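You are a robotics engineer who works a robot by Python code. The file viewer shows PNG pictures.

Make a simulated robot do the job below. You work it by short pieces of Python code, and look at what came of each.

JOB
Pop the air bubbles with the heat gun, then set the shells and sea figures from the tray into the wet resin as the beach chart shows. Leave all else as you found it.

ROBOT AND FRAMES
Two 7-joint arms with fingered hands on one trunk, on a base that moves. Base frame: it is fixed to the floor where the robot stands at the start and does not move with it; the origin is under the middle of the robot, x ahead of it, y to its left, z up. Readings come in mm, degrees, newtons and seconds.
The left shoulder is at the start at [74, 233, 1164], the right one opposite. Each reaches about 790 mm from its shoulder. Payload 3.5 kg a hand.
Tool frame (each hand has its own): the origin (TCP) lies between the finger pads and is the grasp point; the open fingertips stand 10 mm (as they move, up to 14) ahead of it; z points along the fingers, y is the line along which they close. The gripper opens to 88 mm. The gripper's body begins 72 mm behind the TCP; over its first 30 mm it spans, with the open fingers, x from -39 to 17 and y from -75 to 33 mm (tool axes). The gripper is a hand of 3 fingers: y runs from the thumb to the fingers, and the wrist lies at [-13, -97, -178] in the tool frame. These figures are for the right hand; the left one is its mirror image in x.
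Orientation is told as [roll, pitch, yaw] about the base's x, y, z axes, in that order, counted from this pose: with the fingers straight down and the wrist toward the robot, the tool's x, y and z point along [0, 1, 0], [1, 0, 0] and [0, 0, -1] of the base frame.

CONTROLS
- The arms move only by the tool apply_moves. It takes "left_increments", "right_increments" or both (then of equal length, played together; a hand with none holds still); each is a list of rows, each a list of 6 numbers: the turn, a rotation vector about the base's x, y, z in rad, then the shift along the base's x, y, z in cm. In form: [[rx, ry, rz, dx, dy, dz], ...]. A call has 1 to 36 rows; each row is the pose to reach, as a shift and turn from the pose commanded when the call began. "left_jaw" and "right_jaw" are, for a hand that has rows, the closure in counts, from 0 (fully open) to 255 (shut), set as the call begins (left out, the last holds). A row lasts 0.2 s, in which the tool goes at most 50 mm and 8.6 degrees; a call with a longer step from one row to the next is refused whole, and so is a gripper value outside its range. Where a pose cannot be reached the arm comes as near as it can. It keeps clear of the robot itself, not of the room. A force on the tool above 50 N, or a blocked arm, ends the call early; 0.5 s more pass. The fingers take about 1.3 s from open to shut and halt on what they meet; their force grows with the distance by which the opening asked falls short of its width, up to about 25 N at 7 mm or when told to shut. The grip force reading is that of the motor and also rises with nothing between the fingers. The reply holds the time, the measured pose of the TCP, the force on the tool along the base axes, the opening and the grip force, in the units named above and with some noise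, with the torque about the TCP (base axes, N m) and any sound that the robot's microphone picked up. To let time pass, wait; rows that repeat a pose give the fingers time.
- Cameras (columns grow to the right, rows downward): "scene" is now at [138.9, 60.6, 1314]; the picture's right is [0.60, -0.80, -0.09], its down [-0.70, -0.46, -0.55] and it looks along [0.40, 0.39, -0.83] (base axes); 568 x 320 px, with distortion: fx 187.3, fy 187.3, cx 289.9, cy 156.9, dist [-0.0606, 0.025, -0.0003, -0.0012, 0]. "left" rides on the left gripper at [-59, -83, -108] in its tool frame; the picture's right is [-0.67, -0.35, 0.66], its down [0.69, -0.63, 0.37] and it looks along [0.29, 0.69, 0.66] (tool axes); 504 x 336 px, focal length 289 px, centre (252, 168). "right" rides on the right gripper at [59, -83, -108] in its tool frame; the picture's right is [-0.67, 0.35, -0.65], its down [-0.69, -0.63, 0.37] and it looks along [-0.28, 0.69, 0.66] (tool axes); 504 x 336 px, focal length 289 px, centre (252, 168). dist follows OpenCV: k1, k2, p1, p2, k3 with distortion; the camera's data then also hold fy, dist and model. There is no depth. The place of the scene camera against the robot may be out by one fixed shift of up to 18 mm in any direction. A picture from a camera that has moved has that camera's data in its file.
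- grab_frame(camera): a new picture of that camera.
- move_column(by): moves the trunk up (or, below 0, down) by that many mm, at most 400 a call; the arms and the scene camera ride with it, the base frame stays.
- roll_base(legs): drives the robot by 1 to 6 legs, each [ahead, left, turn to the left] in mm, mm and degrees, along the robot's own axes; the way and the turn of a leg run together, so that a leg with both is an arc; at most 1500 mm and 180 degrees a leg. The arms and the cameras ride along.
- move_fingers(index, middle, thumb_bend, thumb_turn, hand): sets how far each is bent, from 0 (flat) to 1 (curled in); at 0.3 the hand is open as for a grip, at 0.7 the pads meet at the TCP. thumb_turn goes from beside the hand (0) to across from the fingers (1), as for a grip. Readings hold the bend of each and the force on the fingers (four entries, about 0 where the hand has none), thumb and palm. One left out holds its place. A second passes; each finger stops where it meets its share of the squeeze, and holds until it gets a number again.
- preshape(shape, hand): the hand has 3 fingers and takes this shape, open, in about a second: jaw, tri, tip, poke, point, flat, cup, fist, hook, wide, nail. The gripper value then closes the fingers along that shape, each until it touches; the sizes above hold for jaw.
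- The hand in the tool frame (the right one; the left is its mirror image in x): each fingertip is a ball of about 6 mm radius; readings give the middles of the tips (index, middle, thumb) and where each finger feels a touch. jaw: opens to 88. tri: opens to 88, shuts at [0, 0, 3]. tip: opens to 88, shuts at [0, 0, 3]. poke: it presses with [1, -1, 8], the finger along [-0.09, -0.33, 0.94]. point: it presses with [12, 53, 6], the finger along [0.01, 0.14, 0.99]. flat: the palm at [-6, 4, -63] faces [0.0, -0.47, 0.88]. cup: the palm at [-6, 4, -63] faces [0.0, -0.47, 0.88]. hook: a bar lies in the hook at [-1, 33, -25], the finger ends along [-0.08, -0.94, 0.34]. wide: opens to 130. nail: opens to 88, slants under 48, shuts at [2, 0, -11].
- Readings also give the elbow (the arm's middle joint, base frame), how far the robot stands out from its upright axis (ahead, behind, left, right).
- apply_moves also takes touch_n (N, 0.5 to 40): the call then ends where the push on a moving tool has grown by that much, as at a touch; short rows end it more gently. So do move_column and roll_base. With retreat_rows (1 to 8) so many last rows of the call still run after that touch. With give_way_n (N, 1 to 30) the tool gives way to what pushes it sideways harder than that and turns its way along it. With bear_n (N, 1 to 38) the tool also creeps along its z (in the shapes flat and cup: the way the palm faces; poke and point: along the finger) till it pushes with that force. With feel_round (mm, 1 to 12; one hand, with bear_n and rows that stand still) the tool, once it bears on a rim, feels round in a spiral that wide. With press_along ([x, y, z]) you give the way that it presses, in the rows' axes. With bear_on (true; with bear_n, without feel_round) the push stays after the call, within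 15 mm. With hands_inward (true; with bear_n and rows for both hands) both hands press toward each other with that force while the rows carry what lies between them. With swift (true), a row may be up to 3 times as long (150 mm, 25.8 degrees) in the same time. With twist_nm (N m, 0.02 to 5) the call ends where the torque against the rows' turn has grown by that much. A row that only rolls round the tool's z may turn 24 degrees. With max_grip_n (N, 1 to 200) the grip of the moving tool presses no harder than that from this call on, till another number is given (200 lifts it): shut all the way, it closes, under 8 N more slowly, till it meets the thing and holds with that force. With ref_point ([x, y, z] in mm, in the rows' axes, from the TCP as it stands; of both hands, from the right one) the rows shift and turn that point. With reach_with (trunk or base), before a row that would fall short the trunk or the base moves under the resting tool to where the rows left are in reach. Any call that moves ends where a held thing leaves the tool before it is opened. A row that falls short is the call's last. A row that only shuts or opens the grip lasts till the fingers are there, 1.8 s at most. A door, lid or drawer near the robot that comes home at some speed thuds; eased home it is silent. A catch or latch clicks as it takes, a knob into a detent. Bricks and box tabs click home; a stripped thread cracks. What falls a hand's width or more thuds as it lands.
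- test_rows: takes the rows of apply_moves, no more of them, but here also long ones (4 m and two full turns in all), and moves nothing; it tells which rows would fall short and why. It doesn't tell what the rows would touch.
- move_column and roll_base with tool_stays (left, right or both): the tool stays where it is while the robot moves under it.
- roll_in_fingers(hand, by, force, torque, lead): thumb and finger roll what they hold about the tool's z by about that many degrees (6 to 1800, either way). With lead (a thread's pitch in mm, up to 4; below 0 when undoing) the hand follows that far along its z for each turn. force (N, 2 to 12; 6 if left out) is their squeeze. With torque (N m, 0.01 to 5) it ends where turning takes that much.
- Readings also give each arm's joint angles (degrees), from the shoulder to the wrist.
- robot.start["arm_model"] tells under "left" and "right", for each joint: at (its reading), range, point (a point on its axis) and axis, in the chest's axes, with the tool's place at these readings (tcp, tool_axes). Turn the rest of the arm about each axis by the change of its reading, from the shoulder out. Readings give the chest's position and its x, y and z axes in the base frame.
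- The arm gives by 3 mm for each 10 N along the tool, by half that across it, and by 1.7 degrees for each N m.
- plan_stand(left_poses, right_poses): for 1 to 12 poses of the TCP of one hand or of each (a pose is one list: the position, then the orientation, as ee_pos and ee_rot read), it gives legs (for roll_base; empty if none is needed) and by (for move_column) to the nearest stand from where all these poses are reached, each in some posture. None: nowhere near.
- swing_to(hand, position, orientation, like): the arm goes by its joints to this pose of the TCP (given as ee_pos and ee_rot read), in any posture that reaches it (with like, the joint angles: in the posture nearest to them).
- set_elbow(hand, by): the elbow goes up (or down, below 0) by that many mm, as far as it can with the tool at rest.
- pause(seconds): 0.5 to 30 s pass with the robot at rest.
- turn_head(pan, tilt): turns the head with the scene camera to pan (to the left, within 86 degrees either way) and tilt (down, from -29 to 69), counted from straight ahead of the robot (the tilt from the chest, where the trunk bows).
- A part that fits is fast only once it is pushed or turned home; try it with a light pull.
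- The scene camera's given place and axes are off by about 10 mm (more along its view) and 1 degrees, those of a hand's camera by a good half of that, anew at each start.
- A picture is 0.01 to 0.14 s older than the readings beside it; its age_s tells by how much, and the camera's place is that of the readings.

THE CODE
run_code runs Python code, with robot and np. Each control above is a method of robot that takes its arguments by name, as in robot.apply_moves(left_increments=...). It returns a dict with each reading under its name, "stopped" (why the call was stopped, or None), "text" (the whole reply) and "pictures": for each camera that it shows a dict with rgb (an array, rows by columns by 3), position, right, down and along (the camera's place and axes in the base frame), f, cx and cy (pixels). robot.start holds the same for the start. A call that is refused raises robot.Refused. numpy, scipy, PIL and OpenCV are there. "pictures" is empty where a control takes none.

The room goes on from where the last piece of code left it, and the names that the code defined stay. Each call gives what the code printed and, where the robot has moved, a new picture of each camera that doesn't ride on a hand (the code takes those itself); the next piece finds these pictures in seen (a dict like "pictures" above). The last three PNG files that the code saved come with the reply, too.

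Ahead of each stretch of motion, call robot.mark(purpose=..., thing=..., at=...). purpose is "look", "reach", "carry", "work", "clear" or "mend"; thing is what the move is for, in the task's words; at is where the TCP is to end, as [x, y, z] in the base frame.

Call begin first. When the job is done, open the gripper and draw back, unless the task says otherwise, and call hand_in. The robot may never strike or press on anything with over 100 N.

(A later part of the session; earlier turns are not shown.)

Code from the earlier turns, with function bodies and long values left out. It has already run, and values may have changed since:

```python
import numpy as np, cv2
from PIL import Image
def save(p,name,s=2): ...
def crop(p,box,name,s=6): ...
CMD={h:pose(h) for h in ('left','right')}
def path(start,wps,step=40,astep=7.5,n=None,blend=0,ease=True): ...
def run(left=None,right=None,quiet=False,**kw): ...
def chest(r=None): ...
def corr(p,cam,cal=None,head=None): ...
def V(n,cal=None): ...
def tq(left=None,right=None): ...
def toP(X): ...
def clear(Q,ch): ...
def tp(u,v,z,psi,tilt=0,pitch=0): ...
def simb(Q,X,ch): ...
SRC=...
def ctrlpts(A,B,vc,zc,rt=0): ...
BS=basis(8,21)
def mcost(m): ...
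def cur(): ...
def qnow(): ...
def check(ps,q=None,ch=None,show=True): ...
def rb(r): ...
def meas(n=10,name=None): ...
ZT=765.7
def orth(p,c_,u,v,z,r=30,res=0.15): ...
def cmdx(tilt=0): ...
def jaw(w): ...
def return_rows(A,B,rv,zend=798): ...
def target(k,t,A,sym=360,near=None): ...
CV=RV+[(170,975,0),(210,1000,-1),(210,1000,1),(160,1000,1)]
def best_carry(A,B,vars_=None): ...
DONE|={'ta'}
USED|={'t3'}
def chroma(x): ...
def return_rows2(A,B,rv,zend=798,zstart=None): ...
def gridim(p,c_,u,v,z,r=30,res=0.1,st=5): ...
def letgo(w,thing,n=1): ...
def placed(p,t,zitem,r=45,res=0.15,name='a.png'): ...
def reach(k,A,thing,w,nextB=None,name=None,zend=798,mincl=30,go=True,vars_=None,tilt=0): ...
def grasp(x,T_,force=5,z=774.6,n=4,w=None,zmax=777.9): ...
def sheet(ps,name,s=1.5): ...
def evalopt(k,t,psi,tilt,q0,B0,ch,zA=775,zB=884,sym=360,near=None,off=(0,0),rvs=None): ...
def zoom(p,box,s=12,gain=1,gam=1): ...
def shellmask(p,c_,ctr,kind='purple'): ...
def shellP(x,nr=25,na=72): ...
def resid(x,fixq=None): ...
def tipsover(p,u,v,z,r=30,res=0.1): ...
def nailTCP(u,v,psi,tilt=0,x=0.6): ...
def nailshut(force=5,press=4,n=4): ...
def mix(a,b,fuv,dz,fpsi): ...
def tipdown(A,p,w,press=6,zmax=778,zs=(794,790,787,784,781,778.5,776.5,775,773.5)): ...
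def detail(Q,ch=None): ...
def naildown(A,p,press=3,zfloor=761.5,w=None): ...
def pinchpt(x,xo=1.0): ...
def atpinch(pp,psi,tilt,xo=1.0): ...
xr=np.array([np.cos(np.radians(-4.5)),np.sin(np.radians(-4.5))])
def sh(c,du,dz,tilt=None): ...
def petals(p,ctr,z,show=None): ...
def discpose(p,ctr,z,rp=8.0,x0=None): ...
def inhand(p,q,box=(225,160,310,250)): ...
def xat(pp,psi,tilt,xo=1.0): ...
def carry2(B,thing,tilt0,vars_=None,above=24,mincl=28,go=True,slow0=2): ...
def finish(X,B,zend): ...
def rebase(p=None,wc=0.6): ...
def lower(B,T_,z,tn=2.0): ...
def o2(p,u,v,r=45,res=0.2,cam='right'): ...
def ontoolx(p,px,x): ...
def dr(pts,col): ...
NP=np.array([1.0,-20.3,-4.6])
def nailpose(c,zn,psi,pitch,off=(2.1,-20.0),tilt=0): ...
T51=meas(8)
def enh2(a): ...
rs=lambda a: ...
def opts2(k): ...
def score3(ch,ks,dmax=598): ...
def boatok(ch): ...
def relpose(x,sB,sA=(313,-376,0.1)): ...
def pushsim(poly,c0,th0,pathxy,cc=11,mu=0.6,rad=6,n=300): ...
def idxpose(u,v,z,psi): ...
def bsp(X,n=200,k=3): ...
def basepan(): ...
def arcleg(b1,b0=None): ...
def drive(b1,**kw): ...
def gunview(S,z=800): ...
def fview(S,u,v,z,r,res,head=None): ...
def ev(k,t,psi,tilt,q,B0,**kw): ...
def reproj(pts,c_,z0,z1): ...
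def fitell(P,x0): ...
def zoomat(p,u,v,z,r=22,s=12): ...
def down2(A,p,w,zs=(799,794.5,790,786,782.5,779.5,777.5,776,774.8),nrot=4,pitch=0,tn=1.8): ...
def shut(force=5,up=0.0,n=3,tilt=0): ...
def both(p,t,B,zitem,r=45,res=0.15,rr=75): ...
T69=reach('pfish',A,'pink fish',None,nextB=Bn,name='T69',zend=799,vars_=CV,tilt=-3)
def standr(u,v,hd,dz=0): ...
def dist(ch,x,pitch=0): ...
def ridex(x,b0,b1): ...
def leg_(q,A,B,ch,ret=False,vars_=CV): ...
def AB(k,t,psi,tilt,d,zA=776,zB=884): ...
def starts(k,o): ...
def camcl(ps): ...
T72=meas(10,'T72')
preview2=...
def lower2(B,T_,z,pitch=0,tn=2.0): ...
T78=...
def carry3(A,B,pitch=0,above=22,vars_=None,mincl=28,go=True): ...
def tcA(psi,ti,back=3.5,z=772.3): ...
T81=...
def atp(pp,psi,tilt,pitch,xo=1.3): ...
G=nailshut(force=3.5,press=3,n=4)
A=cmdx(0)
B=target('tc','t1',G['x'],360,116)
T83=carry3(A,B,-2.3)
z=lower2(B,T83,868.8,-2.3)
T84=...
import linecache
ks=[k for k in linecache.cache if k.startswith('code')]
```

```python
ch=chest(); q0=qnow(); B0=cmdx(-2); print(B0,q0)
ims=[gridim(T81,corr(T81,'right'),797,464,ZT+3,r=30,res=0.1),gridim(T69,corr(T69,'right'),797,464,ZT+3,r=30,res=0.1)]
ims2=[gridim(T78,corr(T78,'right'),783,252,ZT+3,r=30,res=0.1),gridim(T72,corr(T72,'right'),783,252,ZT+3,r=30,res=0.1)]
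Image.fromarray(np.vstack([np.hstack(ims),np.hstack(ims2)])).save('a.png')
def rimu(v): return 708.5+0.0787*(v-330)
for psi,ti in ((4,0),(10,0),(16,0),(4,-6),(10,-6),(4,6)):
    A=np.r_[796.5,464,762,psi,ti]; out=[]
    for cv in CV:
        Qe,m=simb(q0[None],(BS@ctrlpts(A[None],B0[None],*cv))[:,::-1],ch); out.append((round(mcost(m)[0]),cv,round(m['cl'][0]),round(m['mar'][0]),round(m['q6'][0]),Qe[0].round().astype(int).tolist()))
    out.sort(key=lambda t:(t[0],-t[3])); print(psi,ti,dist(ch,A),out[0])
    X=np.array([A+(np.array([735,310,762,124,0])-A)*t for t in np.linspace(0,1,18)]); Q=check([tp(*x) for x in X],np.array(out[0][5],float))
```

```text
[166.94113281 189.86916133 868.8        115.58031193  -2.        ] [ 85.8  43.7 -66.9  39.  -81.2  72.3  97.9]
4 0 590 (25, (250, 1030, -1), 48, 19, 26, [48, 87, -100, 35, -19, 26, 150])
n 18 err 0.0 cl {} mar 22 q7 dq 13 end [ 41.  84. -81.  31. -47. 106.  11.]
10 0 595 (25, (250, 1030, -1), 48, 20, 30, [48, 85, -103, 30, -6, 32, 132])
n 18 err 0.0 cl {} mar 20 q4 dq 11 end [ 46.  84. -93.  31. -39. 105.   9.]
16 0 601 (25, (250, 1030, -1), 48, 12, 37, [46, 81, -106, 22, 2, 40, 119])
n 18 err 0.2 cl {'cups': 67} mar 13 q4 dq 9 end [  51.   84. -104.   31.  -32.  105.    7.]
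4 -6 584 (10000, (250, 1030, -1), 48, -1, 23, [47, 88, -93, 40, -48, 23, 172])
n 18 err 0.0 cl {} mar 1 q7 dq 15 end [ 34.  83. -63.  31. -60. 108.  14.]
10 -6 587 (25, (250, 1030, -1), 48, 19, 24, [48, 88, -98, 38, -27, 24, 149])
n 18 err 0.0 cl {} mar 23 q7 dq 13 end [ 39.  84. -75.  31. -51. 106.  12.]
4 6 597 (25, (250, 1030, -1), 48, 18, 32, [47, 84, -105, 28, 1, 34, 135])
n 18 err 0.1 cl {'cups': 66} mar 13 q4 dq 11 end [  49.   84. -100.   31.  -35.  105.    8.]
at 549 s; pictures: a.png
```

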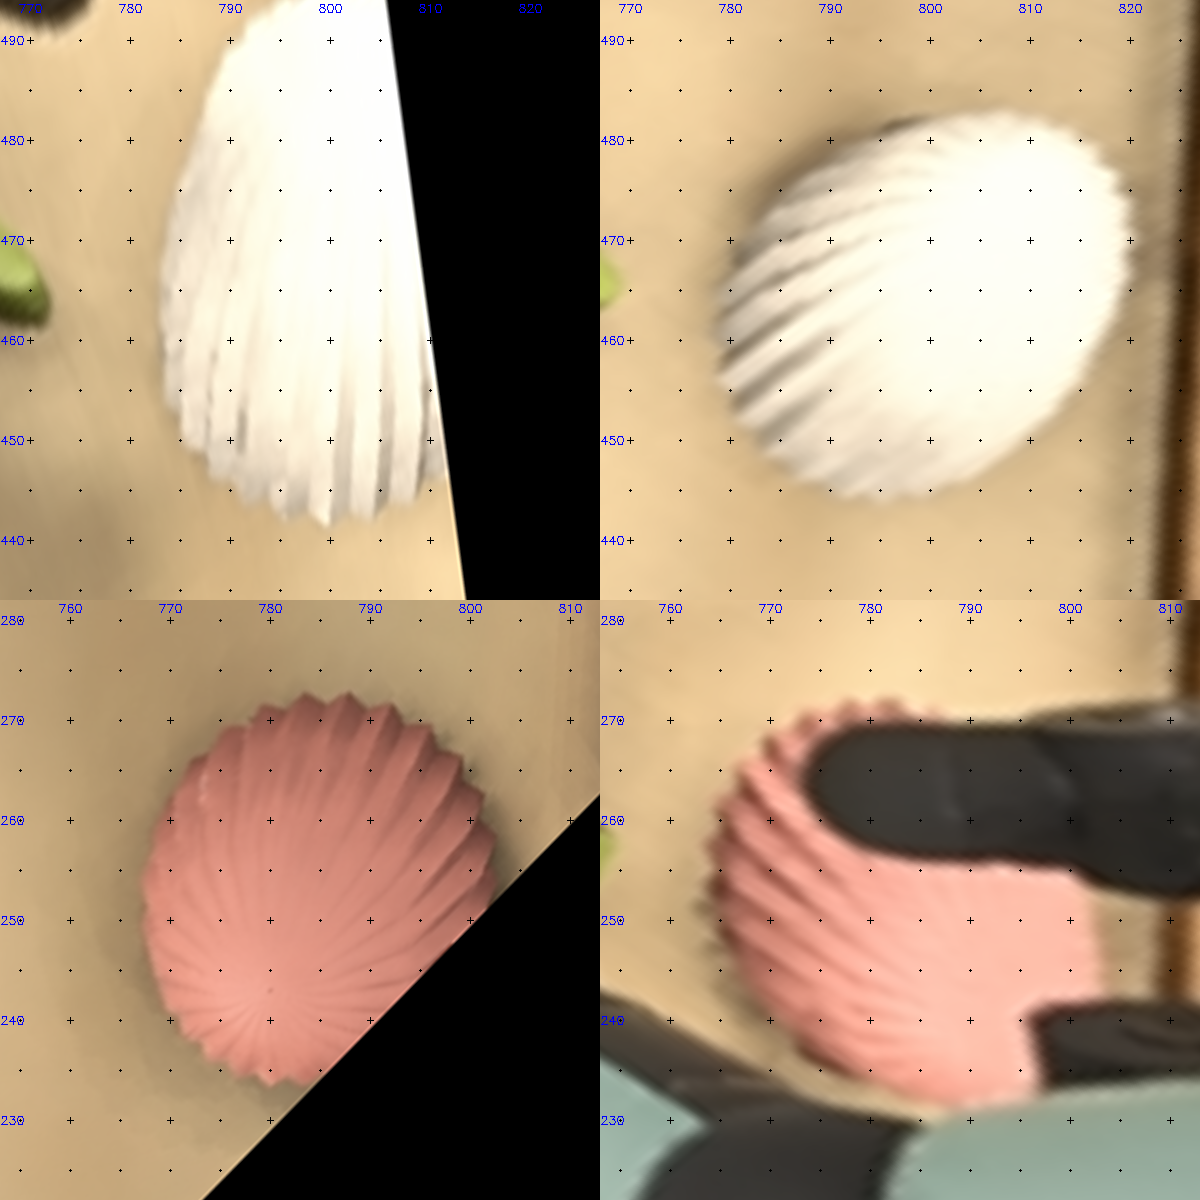

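```python
rebase(T84); B0=cmdx(-2)
A=np.r_[nailTCP(797.5,463.5,8,0,1.0),762,8,0]
ps,Y=return_rows(A,B0,(250,1030,-1),786); Q=check(ps); msg=tq(right=ps); print(msg,camcl(ps).min())
if msg.startswith('every') and clear(Q,chest()).min()>30:
    robot.mark(purpose='reach',thing='white shell',at=tp(*A)[0].round().tolist())
    r=run(right=ps[:2],quiet=True) if False else None
    r=run(right=ps,right_jaw=jaw(45),quiet=True); rb(r); T85=meas(10,'T85'); print(toP(T85['tcp'][0]).round(1))
    im=tipsover(T85,798,464,ZT+1,r=35,res=0.1); im2=np.clip((orth(T85,corr(T85,'right'),798,464,ZT+8,35,0.1)-200)*4.6,0,255).astype(np.uint8)
    Image.fromarray(np.hstack([im,im2])).save('a.png'); Image.fromarray(T85['rgb']).resize((1008,672)).save('b.png')
```

```text
n 24 err 0.0 cl {'bottle': 39, 'panel': 57} mar 20 q2 dq 11 end [  51.   90. -104.   37.  -13.   29.  140.]
every row is in reach 130
t 554.3 None at [800.6 463.2 785.3   7.9] rot [0.1, -0.1, 18.6] F [-0.7, -0.8, 0.3] w 44.8 g 0.1 ff [0.0, 0.0, 0.0, 0.0, 0.0, 0.0] 
  tips [0.7, 27.9, -10.8] [-0.3, -29.2, -10.2] q [  49.   90. -100.   38.  -15.   29.  141.]
[800.7 463.6 784.7]
[array([796.2, 491.1,  29.8]), array([804.9, 434.7,  29.1])]
at 554 s; pictures: scene, a.png, b.png
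```

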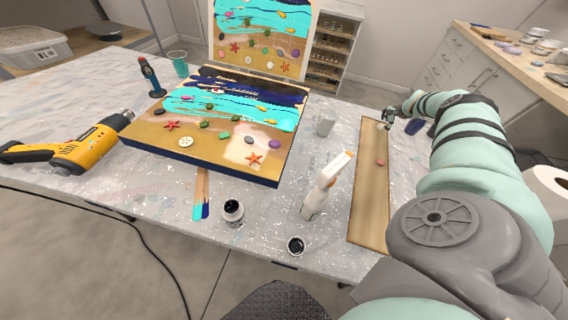

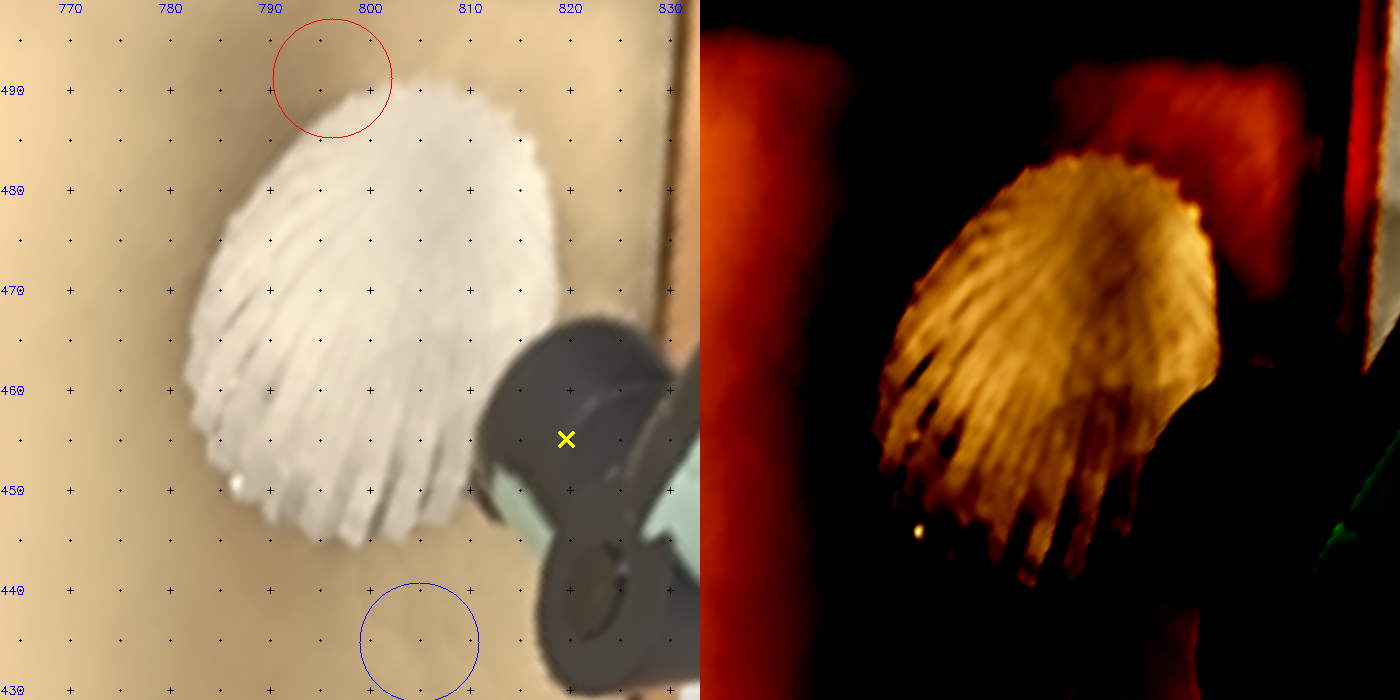

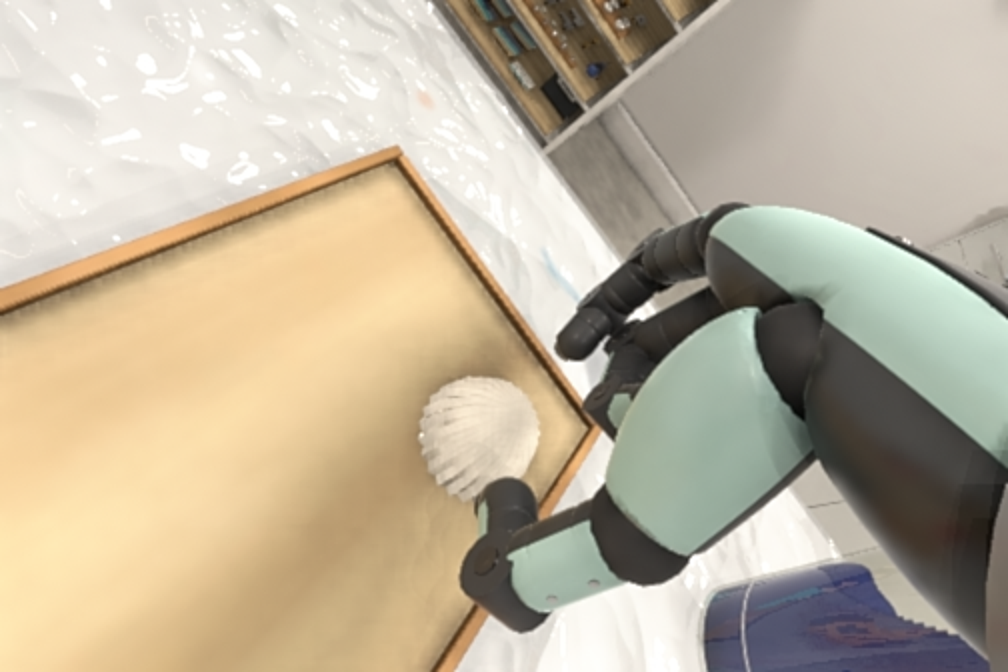

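```python
SRC['white']=(799.4,463.0,70)
A=np.r_[nailTCP(799.4,463.0,20,-4,1.0),761,20,-4]; print(dist(chest(),A)); msg=tq(right=path(CMD['right'],[tp(*A[:2],775,20,-4),tp(*A[:2],759,20,-4)],step=8)); print(msg)
if msg.startswith('every'):
    rebase(T85); c0=cmdx(0); zs=(781,777,773,769,766,763.5,761.5,760,758.7)
    ps=[tp(*(c0[:2]+(A[:2]-c0[:2])*min(1,(i+1)/3)),z,c0[3]+(20-c0[3])*min(1,(i+1)/3),-4*min(1,(i+1)/3)) for i,z in enumerate(zs)]; check(ps)
    r=run(right=ps,touch_n=2.0,quiet=True); rb(r)
    if cur()[2]<764.3:
        r=run(right=[CMD['right']]*2,bear_n=4,press_along=[0,0,-1],quiet=True); rb(r)
        T86=nailshut(force=3,press=4,n=5)
    else: T86=meas(6)
    Image.fromarray(tipsover(T86,799,464,766,r=35)).save('a.png'); crop(T86,(170,130,340,320),'c.png',5)
```

```text
598
every row is in reach
n 9 err 0.0 cl {'cups': 67} mar 23 q4 dq 7 end [ 42.  82. -91.  25. -12.  37. 119.]
resync right
t 556.7 stopped in row 9 (right hand): the force on the tool changed by as much as was asked; the commanded pose now lies on the row's line, as far along as the tool got at [801.  463.3 762.7  19.9] rot [-3.9, -0.2, 30.6] F [0.4, 0.2, -0.5] w 44.8 g 0.1 ff [0.0, 0.0, 0.0, 0.0, 0.0, 0.0] 
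  tips [0.7, 27.9, -10.8] [-0.3, -29.2, -10.2] q [ 42.  83. -90.  25. -12.  38. 118.]
t 557.4 None at [800.7 463.8 762.8  19.8] rot [-3.8, -0.2, 30.5] F [1.2, 0.4, 3.9] w 44.4 g 0.2 ff [1.5, 0.0, 0.0, 0.1, 2.6, 0.0] 
  tips [-0.4, 27.8, -11.6] [-0.3, -29.2, -10.2] q [ 41.  83. -90.  24. -12.  38. 118.]
  >> right_touch: [[2.7, 25.5, -3.4], -, [-3.3, -24.2, -3.7]]
t 558.8 None at [800.5 464.2 762.7  19.8] rot [-3.8, -0.3, 30.5] F [-1.1, 0.2, 5.8] w 32.3 g 2.8 ff [5.8, 0.0, 0.0, 0.0, 4.0, 0.1] 
  tips [2.0, 21.4, -10.9] [1.1, -23.9, -10.5] q [ 41.  82. -90.  23. -12.  38. 118.]
  >> right_touch: [[2.3, 18.7, -6.6], -, [-0.4, -20.2, -4.6]]
['right_mean force: [0.92, 0.4, 4.12]', 'right_bend: [0.66, 0.96, 0.44, 1.0]']
[799.5 464.  760.5]
[array([789.8, 483.1,   5.7]), array([805.9, 440.8,   5.1])]
at 559 s; pictures: scene, a.png, c.png
```

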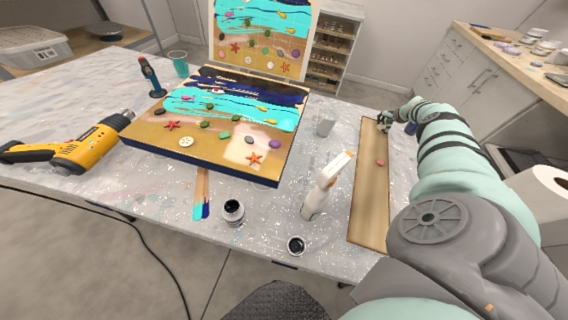

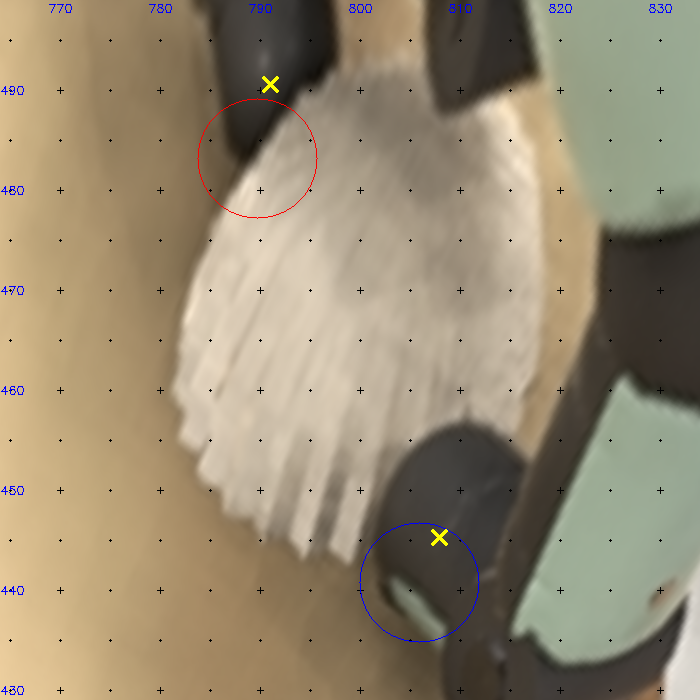

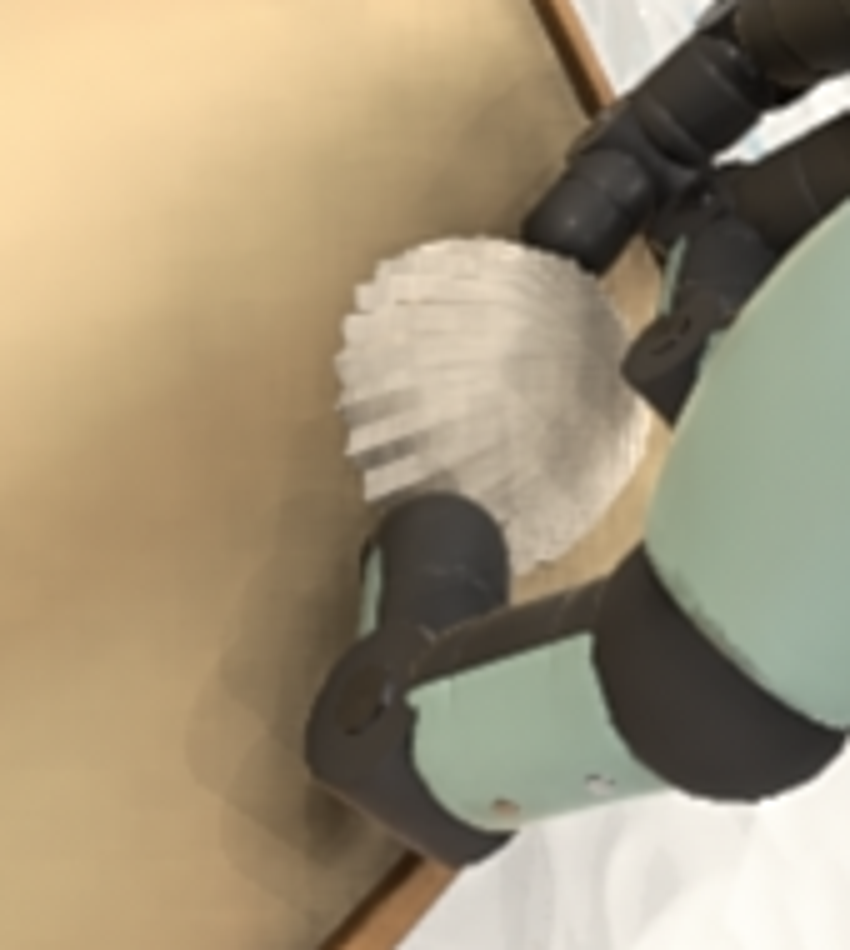

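```python
rebase(T86,0.7); P_,R_=CMD['right']; n0=toP(P_+R_@NP); psi0=cmdx()[3]; print(n0,psi0,xr)
cs=n0[:2]-(2.1*-np.array([np.cos(np.radians(psi0)),np.sin(np.radians(psi0))])-20*np.array([-np.sin(np.radians(psi0)),np.cos(np.radians(psi0))])); print(cs)
vW=275; ce=np.array([rimu(vW),vW])+30*xr; PSW=120
n=17; w_=np.ones(n); w_[[0,1,-2,-1]]=[.3,.7,.6,.25]; fp=np.cumsum(w_)/w_.sum(); w2=np.r_[.5,np.ones(n-5),.7,.3,0,0]; fy=np.cumsum(w2)/w2.sum(); fq=np.r_[np.zeros(n-8),.05,.15,.35,.55,.8,.95,1,1]
Cs=bsp([cs,cs+[-12,-90],ce+[22,25],ce],n=101); 
ps=[nailpose(Cs[int(round(a*100))],n0[2],psi0+(PSW-psi0)*b,-12*c,tilt=-4*(1-b)) for a,b,c in zip(fp,fy,fq)]
last=nailpose(ce-24*xr,n0[2],PSW,-12); Q=check(ps+[last]); msg=tq(right=ps+[last]); print(msg,Q[:,3].round())
if msg.startswith('every'):
    robot.mark(purpose='work',thing='white shell',at=last[0].round().tolist())
    r=run(right=ps,bear_n=3.5,press_along=[0,0,-1],quiet=True); rb(r)
    T87=meas(8); print(toP(T87['tcp'][0]).round(1)); Image.fromarray(tipsover(T87,728,274,766,r=35)).save('a.png'); crop(T87,(170,130,340,320),'c.png',5)
    crop(T51,(170,130,340,320),'b.png',5)
```

```text
[805.5191865  444.49121161 765.62154667] 19.900000000000002 [ 0.99691733 -0.0784591 ]
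[800.68620057 464.0117712 ]
n 18 err 0.0 cl {'cups': 69} mar 21 q4 dq 11 end [ 33.  88. -74.  42. -37. 105.  13.]
every row is in reach [23. 28. 34. 39. 42. 45. 45. 47. 48. 48. 46. 44. 39. 35. 34. 37. 38. 42.]
t 562.6 None at [735.3 270.4 765.4 120. ] rot [0.1, -11.9, 130.7] F [2.1, -1.1, 4.2] w 31.4 g 2.8 ff [2.9, 0.1, 0.0, 0.0, 6.3, 0.0] 
  tips [1.1, 21.8, -10.2] [0.9, -23.1, -11.8] q [ 29.  88. -72.  39. -38. 109.   8.]
  >> right_touch: [[-1.2, 17.8, -8.7], -, [-2.4, -19.1, -5.2]]
[736.  271.6 764.8]
[array([719.9, 261. ,  13.6]), array([758.1, 283.3,   6. ])]
at 563 s; pictures: scene, a.png, c.png, b.png
```

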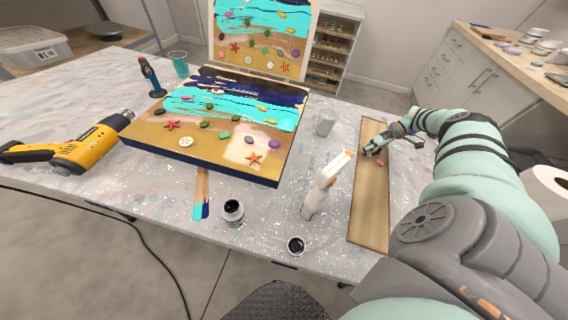

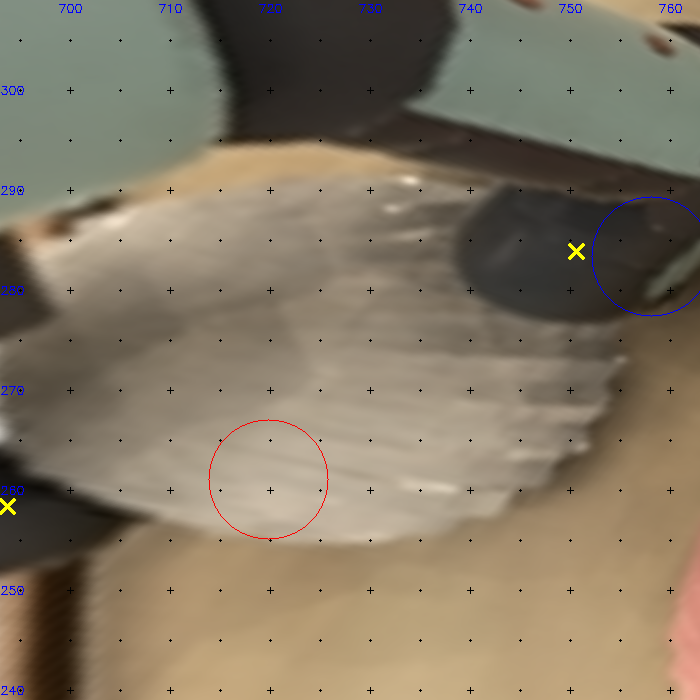

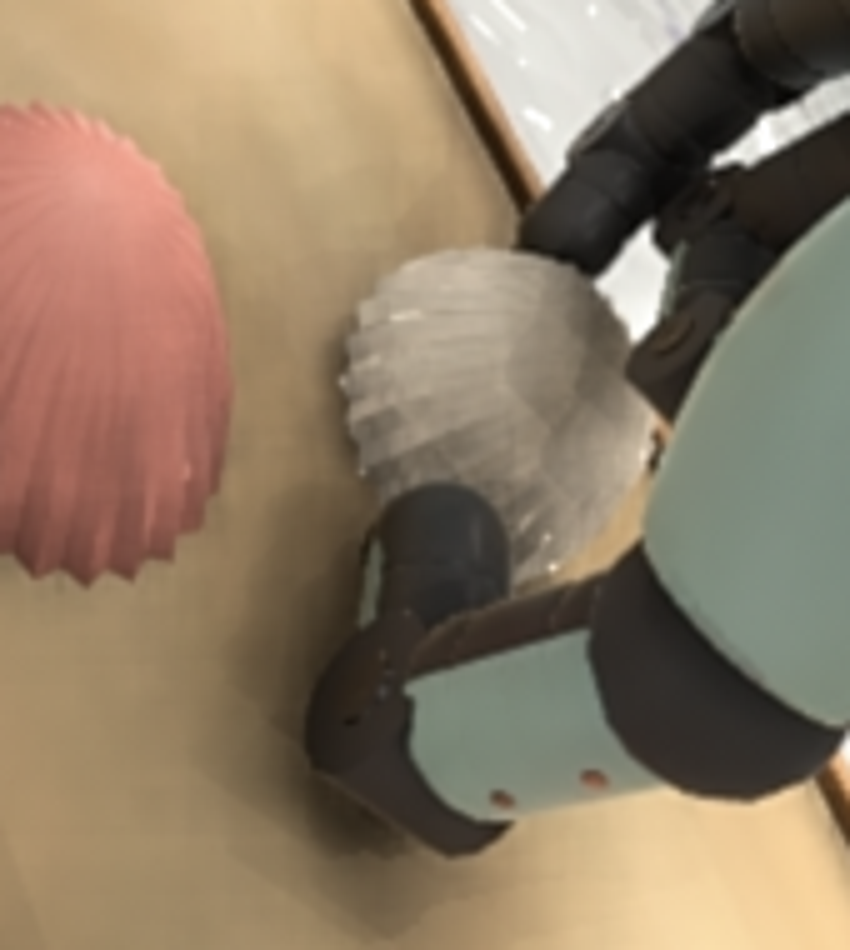

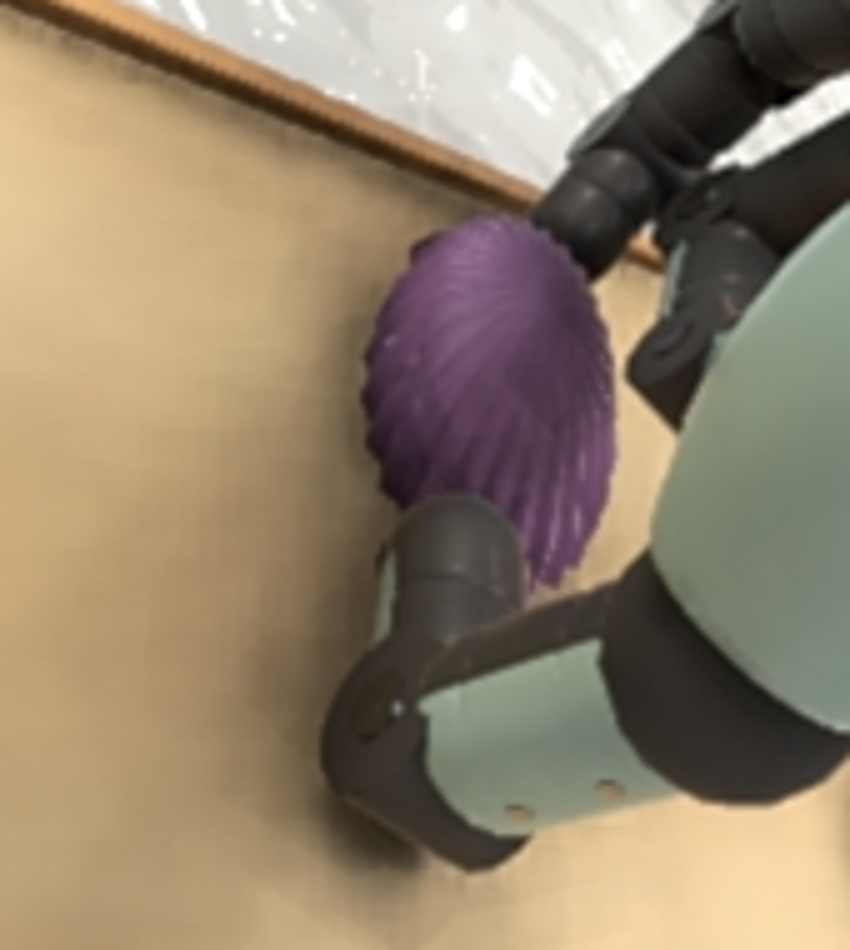

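```python
P_,R_=CMD['right']; n0=toP(P_+R_@NP); d=-25.5*xr
ps=[nailpose(ce+d*a,n0[2],PSW,-12+q_) for a,q_ in ((.2,-0.5),(.55,-1),(.87,-1),(1,0.5),(1,3))]
r=run(right=ps,bear_n=3.5,press_along=[0,0,-1],quiet=True); rb(r)
T88=meas(8); print(toP(T88['tcp'][0]).round(1)); Image.fromarray(tipsover(T88,712,274,766,r=35)).save('a.png'); crop(T88,(170,130,340,320),'c.png',5)
```

```text
t 564.1 None at [708.9 272.7 766.3 120. ] rot [0.1, -9.1, 130.7] F [0.4, -1.9, 4.8] w 31.4 g 3.3 ff [2.7, 0.1, 0.0, 0.0, 5.3, 0.0] 
  tips [1.0, 20.8, -9.6] [1.9, -22.7, -11.1] q [ 31.  91. -71.  48. -37.  98.  18.]
  >> right_touch: [[0.1, 16.8, -9.0], -, [-1.0, -19.2, -5.9]]
[710.1 272.7 764.7]
[array([694.1, 262.4,  11.7]), array([732. , 283.2,   6.3])]
at 564 s; pictures: scene, a.png, c.png
```

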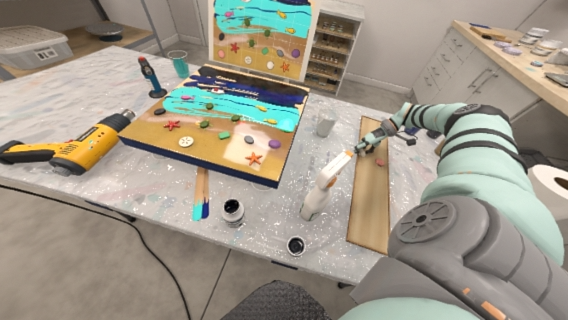

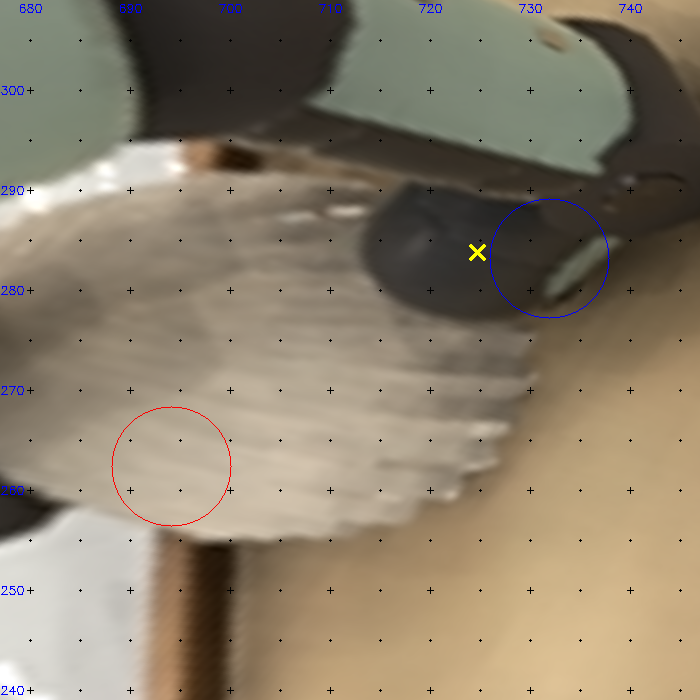

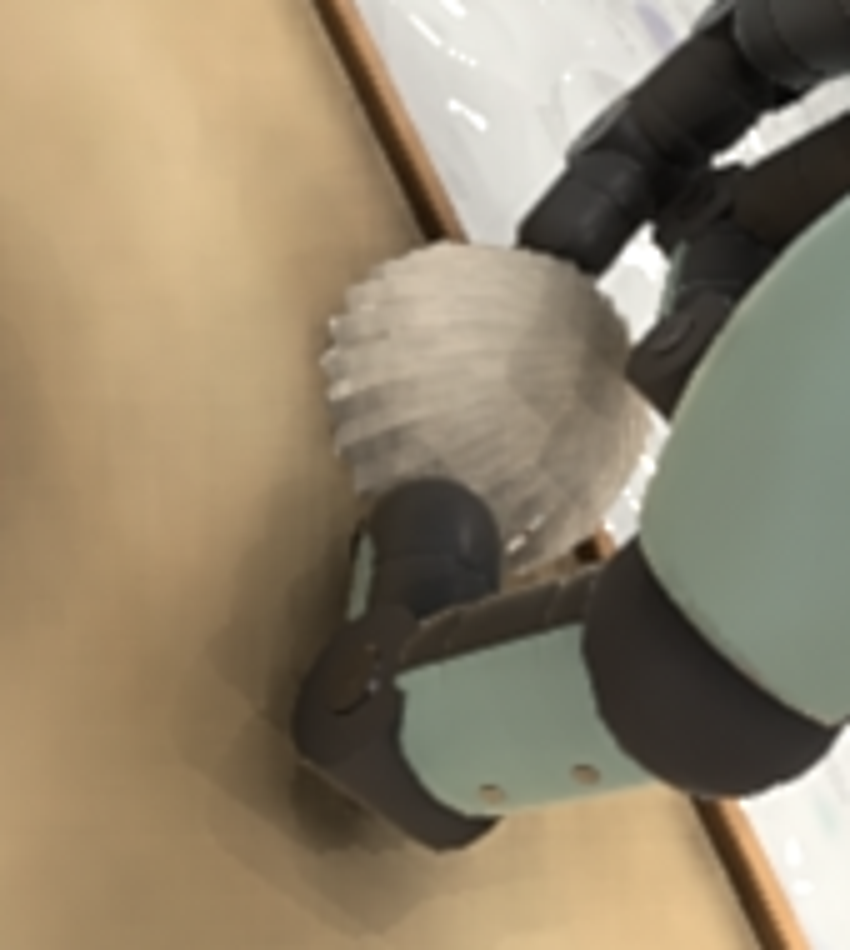

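```python
rebase(T88,0.7); P_,R_=CMD['right']; x0=toP(P_); SRC['scallop']=(784.7,253.2,256)
A=np.r_[nailTCP(784.7,253.2,126,0,1.0),784,126,0]; print(x0,A)
sched=[(0.8,0,0),(1.5,0,0),(7,0,.2),(15,.05,.5),(20,.22,.8),(21,.52,1),(20,.82,1),(19,.96,1),(18.5,1,1)]
ps=[tp(*(x0[:2]+(A[:2]-x0[:2])*f),x0[2]+dz,PSW+(126-PSW)*f,0,-9*(1-g)) for dz,f,g in sched]; Q=check(ps); msg=tq(right=ps); print(msg)
robot.mark(purpose='reach',thing='pink scallop shell',at=tp(*A[:2],761.5,126)[0].round().tolist())
r=run(right=ps,right_jaw=jaw(45),quiet=True); rb(r)
T89=meas(10,'T89'); print(toP(T89['tcp'][0]).round(1)); Image.fromarray(np.hstack([tipsover(T89,783,254,766.5,r=35),gridim(T89,V('T89'),783,254,ZT+11,r=35)])).save('a.png'); save(T89,'b.png',2)
```

```text
[709.7389211  272.73917088 765.1479308 ] [784.11221475 254.00901699 784.         126.           0.        ]
n 9 err 0.0 cl {} mar 45 q2 dq 6 end [ 24. 101. -74.  59. -35.  92.  11.]
every row is in reach
t 568.6 None at [782.4 254.8 783.2 125.8] rot [0.0, -0.4, 136.5] F [1.3, -0.2, 0.7] w 43.3 g 0.1 ff [0.0, 0.1, 0.0, 0.0, 0.0, 0.0] 
  tips [0.2, 28.3, -10.4] [0.0, -29.0, -11.6] q [ 23. 102. -73.  59. -35.  92.  11.]
[781.4 253.2 782.4]
[array([758.7, 236.5,  27.3]), array([805. , 270.2,  28.1])]
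at 569 s; pictures: scene, a.png, b.png
```

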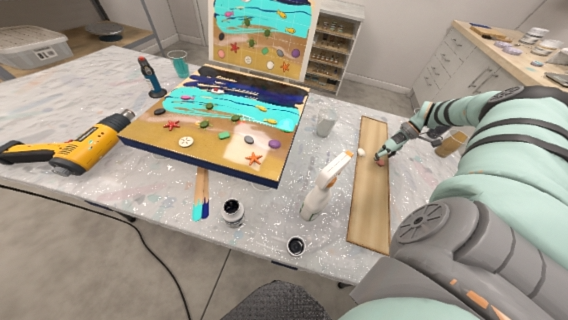

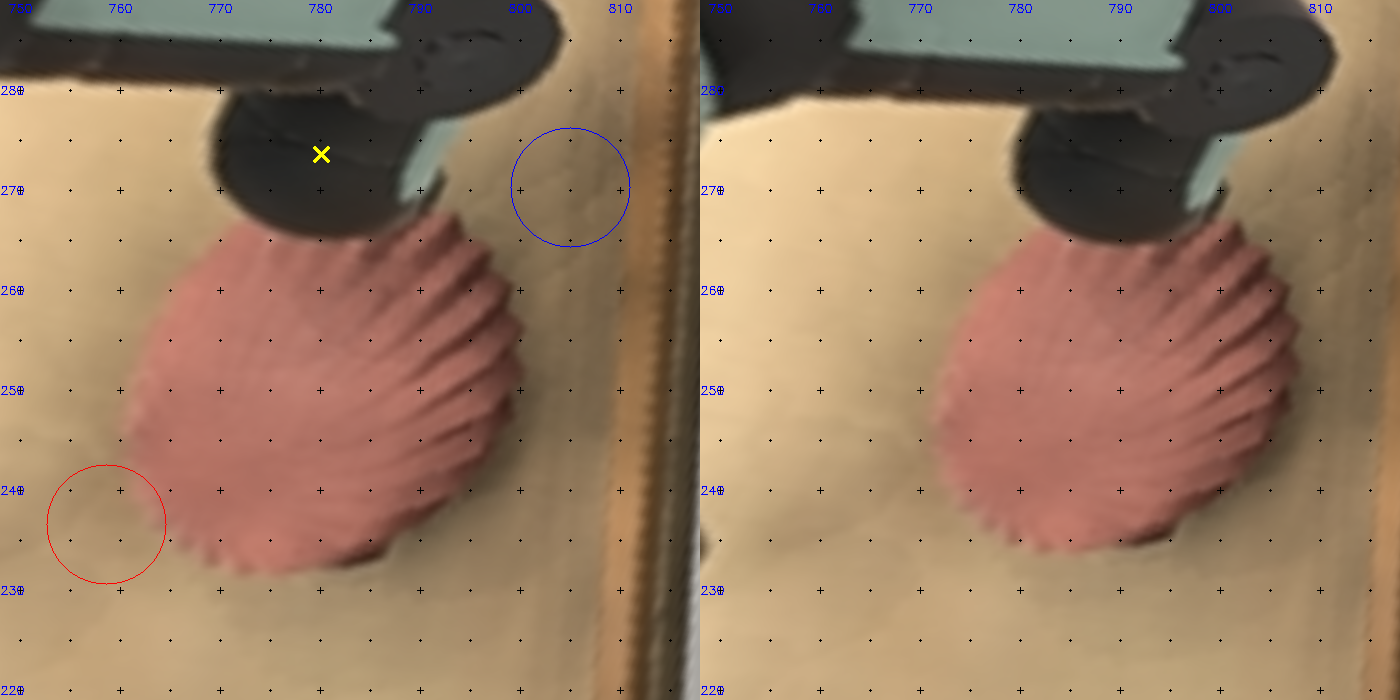

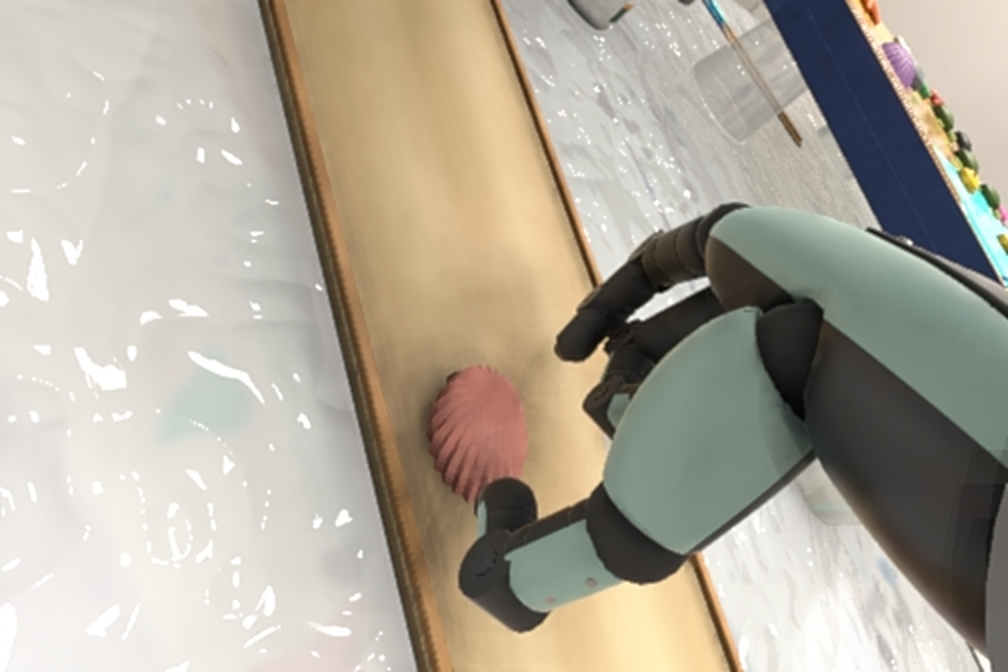

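```python
SRC['scallop']=(783.0,252.0,260)
A=np.r_[nailTCP(783.0,252.0,130,0,1.0),761,130,0]
if naildown(A,T89,press=4):
    T90=nailshut(force=3,press=4,n=5)
else: T90=meas(6)
Image.fromarray(tipsover(T90,781,253,766,r=35)).save('a.png'); crop(T90,(170,130,340,320),'c.png',5)
```

```text
resync right
t 570.7 stopped in row 8 (right hand): the force on the tool changed by as much as was asked; the commanded pose now lies on the row's line, as far along as the tool got at [783.8 252.1 762.9 129.8] rot [0.3, -0.4, 140.5] F [0.0, 0.5, 0.0] w 44.2 g 0.0 ff [0.1, 0.1, 0.0, 0.0, 0.1, 0.0] 
  tips [0.2, 28.3, -10.4] [0.0, -29.0, -11.6] q [ 24.  98. -73.  55. -39.  94.   8.]
t 571.3 None at [782.5 251.4 761.9 129.7] rot [0.2, -0.3, 140.4] F [0.4, -0.7, 4.8] w 44.2 g 0.0 ff [2.2, 0.1, 0.0, 0.0, 3.9, 0.1] 
  tips [-0.5, 27.7, -11.1] [0.6, -28.7, -12.5] q [ 24.  98. -73.  55. -39.  94.   8.]
  >> right_touch: [[2.9, 25.1, -4.5], -, [-1.4, -24.6, -3.8]]
t 572.7 None at [782.4 251.1 761.6 129.7] rot [0.2, -0.3, 140.4] F [0.9, -0.5, 5.4] w 32.3 g 2.8 ff [5.0, 0.0, 0.0, 0.0, 5.6, 0.0] 
  tips [1.1, 21.4, -11.4] [1.9, -23.5, -11.8] q [ 24.  98. -73.  55. -39.  94.   8.]
  >> right_touch: [[3.1, 18.0, -6.9], -, [-2.1, -19.7, -5.0]]
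['right_mean force: [-0.02, 0.5, 3.51]', 'right_bend: [0.66, 0.96, 0.43, 1.0]']
[783.  252.  760.4]
[array([767.3, 237.6,   6.1]), array([802.3, 265.6,   6.4])]
at 573 s; pictures: scene, a.png, c.png
```

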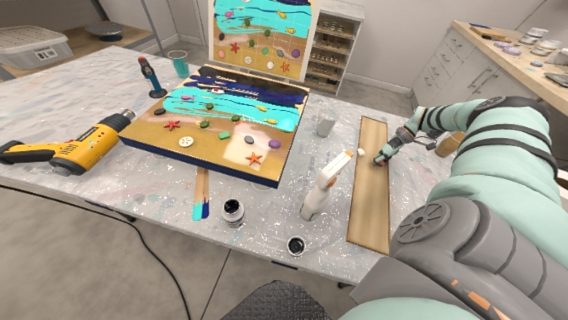

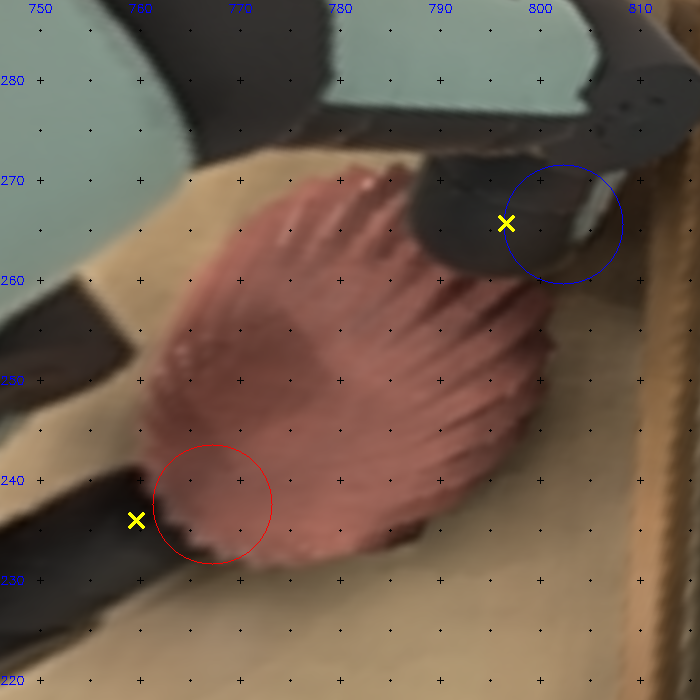

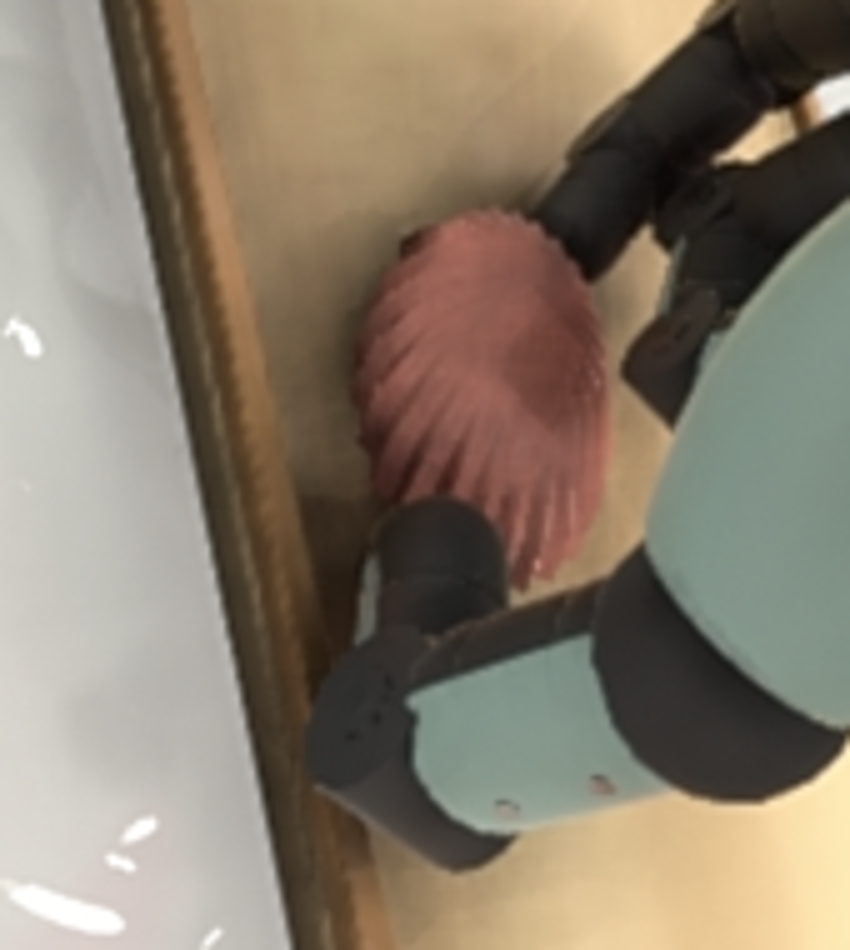

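```python
rebase(T90,0.7); P_,R_=CMD['right']; n0=toP(P_+R_@NP); psi0=cmdx()[3]; print(n0,psi0)
cs=n0[:2]-(2.1*-np.array([np.cos(np.radians(psi0)),np.sin(np.radians(psi0))])-20*np.array([-np.sin(np.radians(psi0)),np.cos(np.radians(psi0))])); print(cs)
vS=183; ce=np.array([rimu(vS)-1,vS])+30*xr; PSS=52
n=13; w_=np.ones(n); w_[[0,1,-2,-1]]=[.3,.7,.5,.2]; fp=np.cumsum(w_)/w_.sum(); w2=np.r_[.5,np.ones(n-4),.7,.3,0]; fy=np.cumsum(w2)/w2.sum(); fq=np.r_[np.zeros(n-8),.05,.15,.35,.55,.8,.95,1,1]
Cs=bsp([cs,cs+[-15,-25],ce+[20,8],ce],n=101)
ps=[nailpose(Cs[int(round(a*100))],n0[2],psi0+(PSS-psi0)*b,-12*c) for a,b,c in zip(fp,fy,fq)]
last=nailpose(ce-24*xr,n0[2],PSS,-12); Q=check(ps+[last]); msg=tq(right=ps+[last]); print(msg,Q.round()[-4:])
if msg.startswith('every') and clear(Q,chest()).min()>30:
    robot.mark(purpose='work',thing='pink scallop shell',at=last[0].round().tolist())
    r=run(right=ps,bear_n=3.5,press_along=[0,0,-1],quiet=True); rb(r)
    T91=meas(8); print(toP(T91['tcp'][0]).round(1)); Image.fromarray(tipsover(T91,720,183,766,r=35)).save('a.png'); crop(T91,(170,130,340,320),'c.png',5)
```

```text
[799.07372115 264.00852601 765.19442036] 129.8
[782.36382031 252.81972742]
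n 14 err 0.0 cl {} mar 28 q4 dq 14 end [ 18. 117. -85. 116.  86.  45. -13.]
every row is in reach [[ 15. 117. -87. 112.  76.  49.  -7.]
 [ 16. 117. -87. 114.  80.  50. -10.]
 [ 16. 117. -87. 114.  80.  50. -10.]
 [ 18. 117. -85. 116.  86.  45. -13.]]
resync right
t 576.2 stopped in row 13 (right hand): the held thing left the tool; the commanded pose is now the measured one at [724.4 180.9 764.2  52.3] rot [-0.4, -11.1, 63.0] F [-1.0, 1.0, 0.1] w 21.1 g 2.9 ff [0.1, 0.0, 0.0, 0.1, 0.3, 0.1] 
  tips [2.0, 13.1, -11.1] [1.1, -18.0, -12.2] q [ 15. 118. -86. 115.  81.  50. -10.]
  >> stopped in row 13 (right hand): the held thing left the tool; the commanded pose is now the measured one
[725.7 179.7 763.5]
[array([716. , 184.6,  11.2]), array([740.8, 166.4,   6.3])]
at 576 s; pictures: scene, a.png, c.png
```

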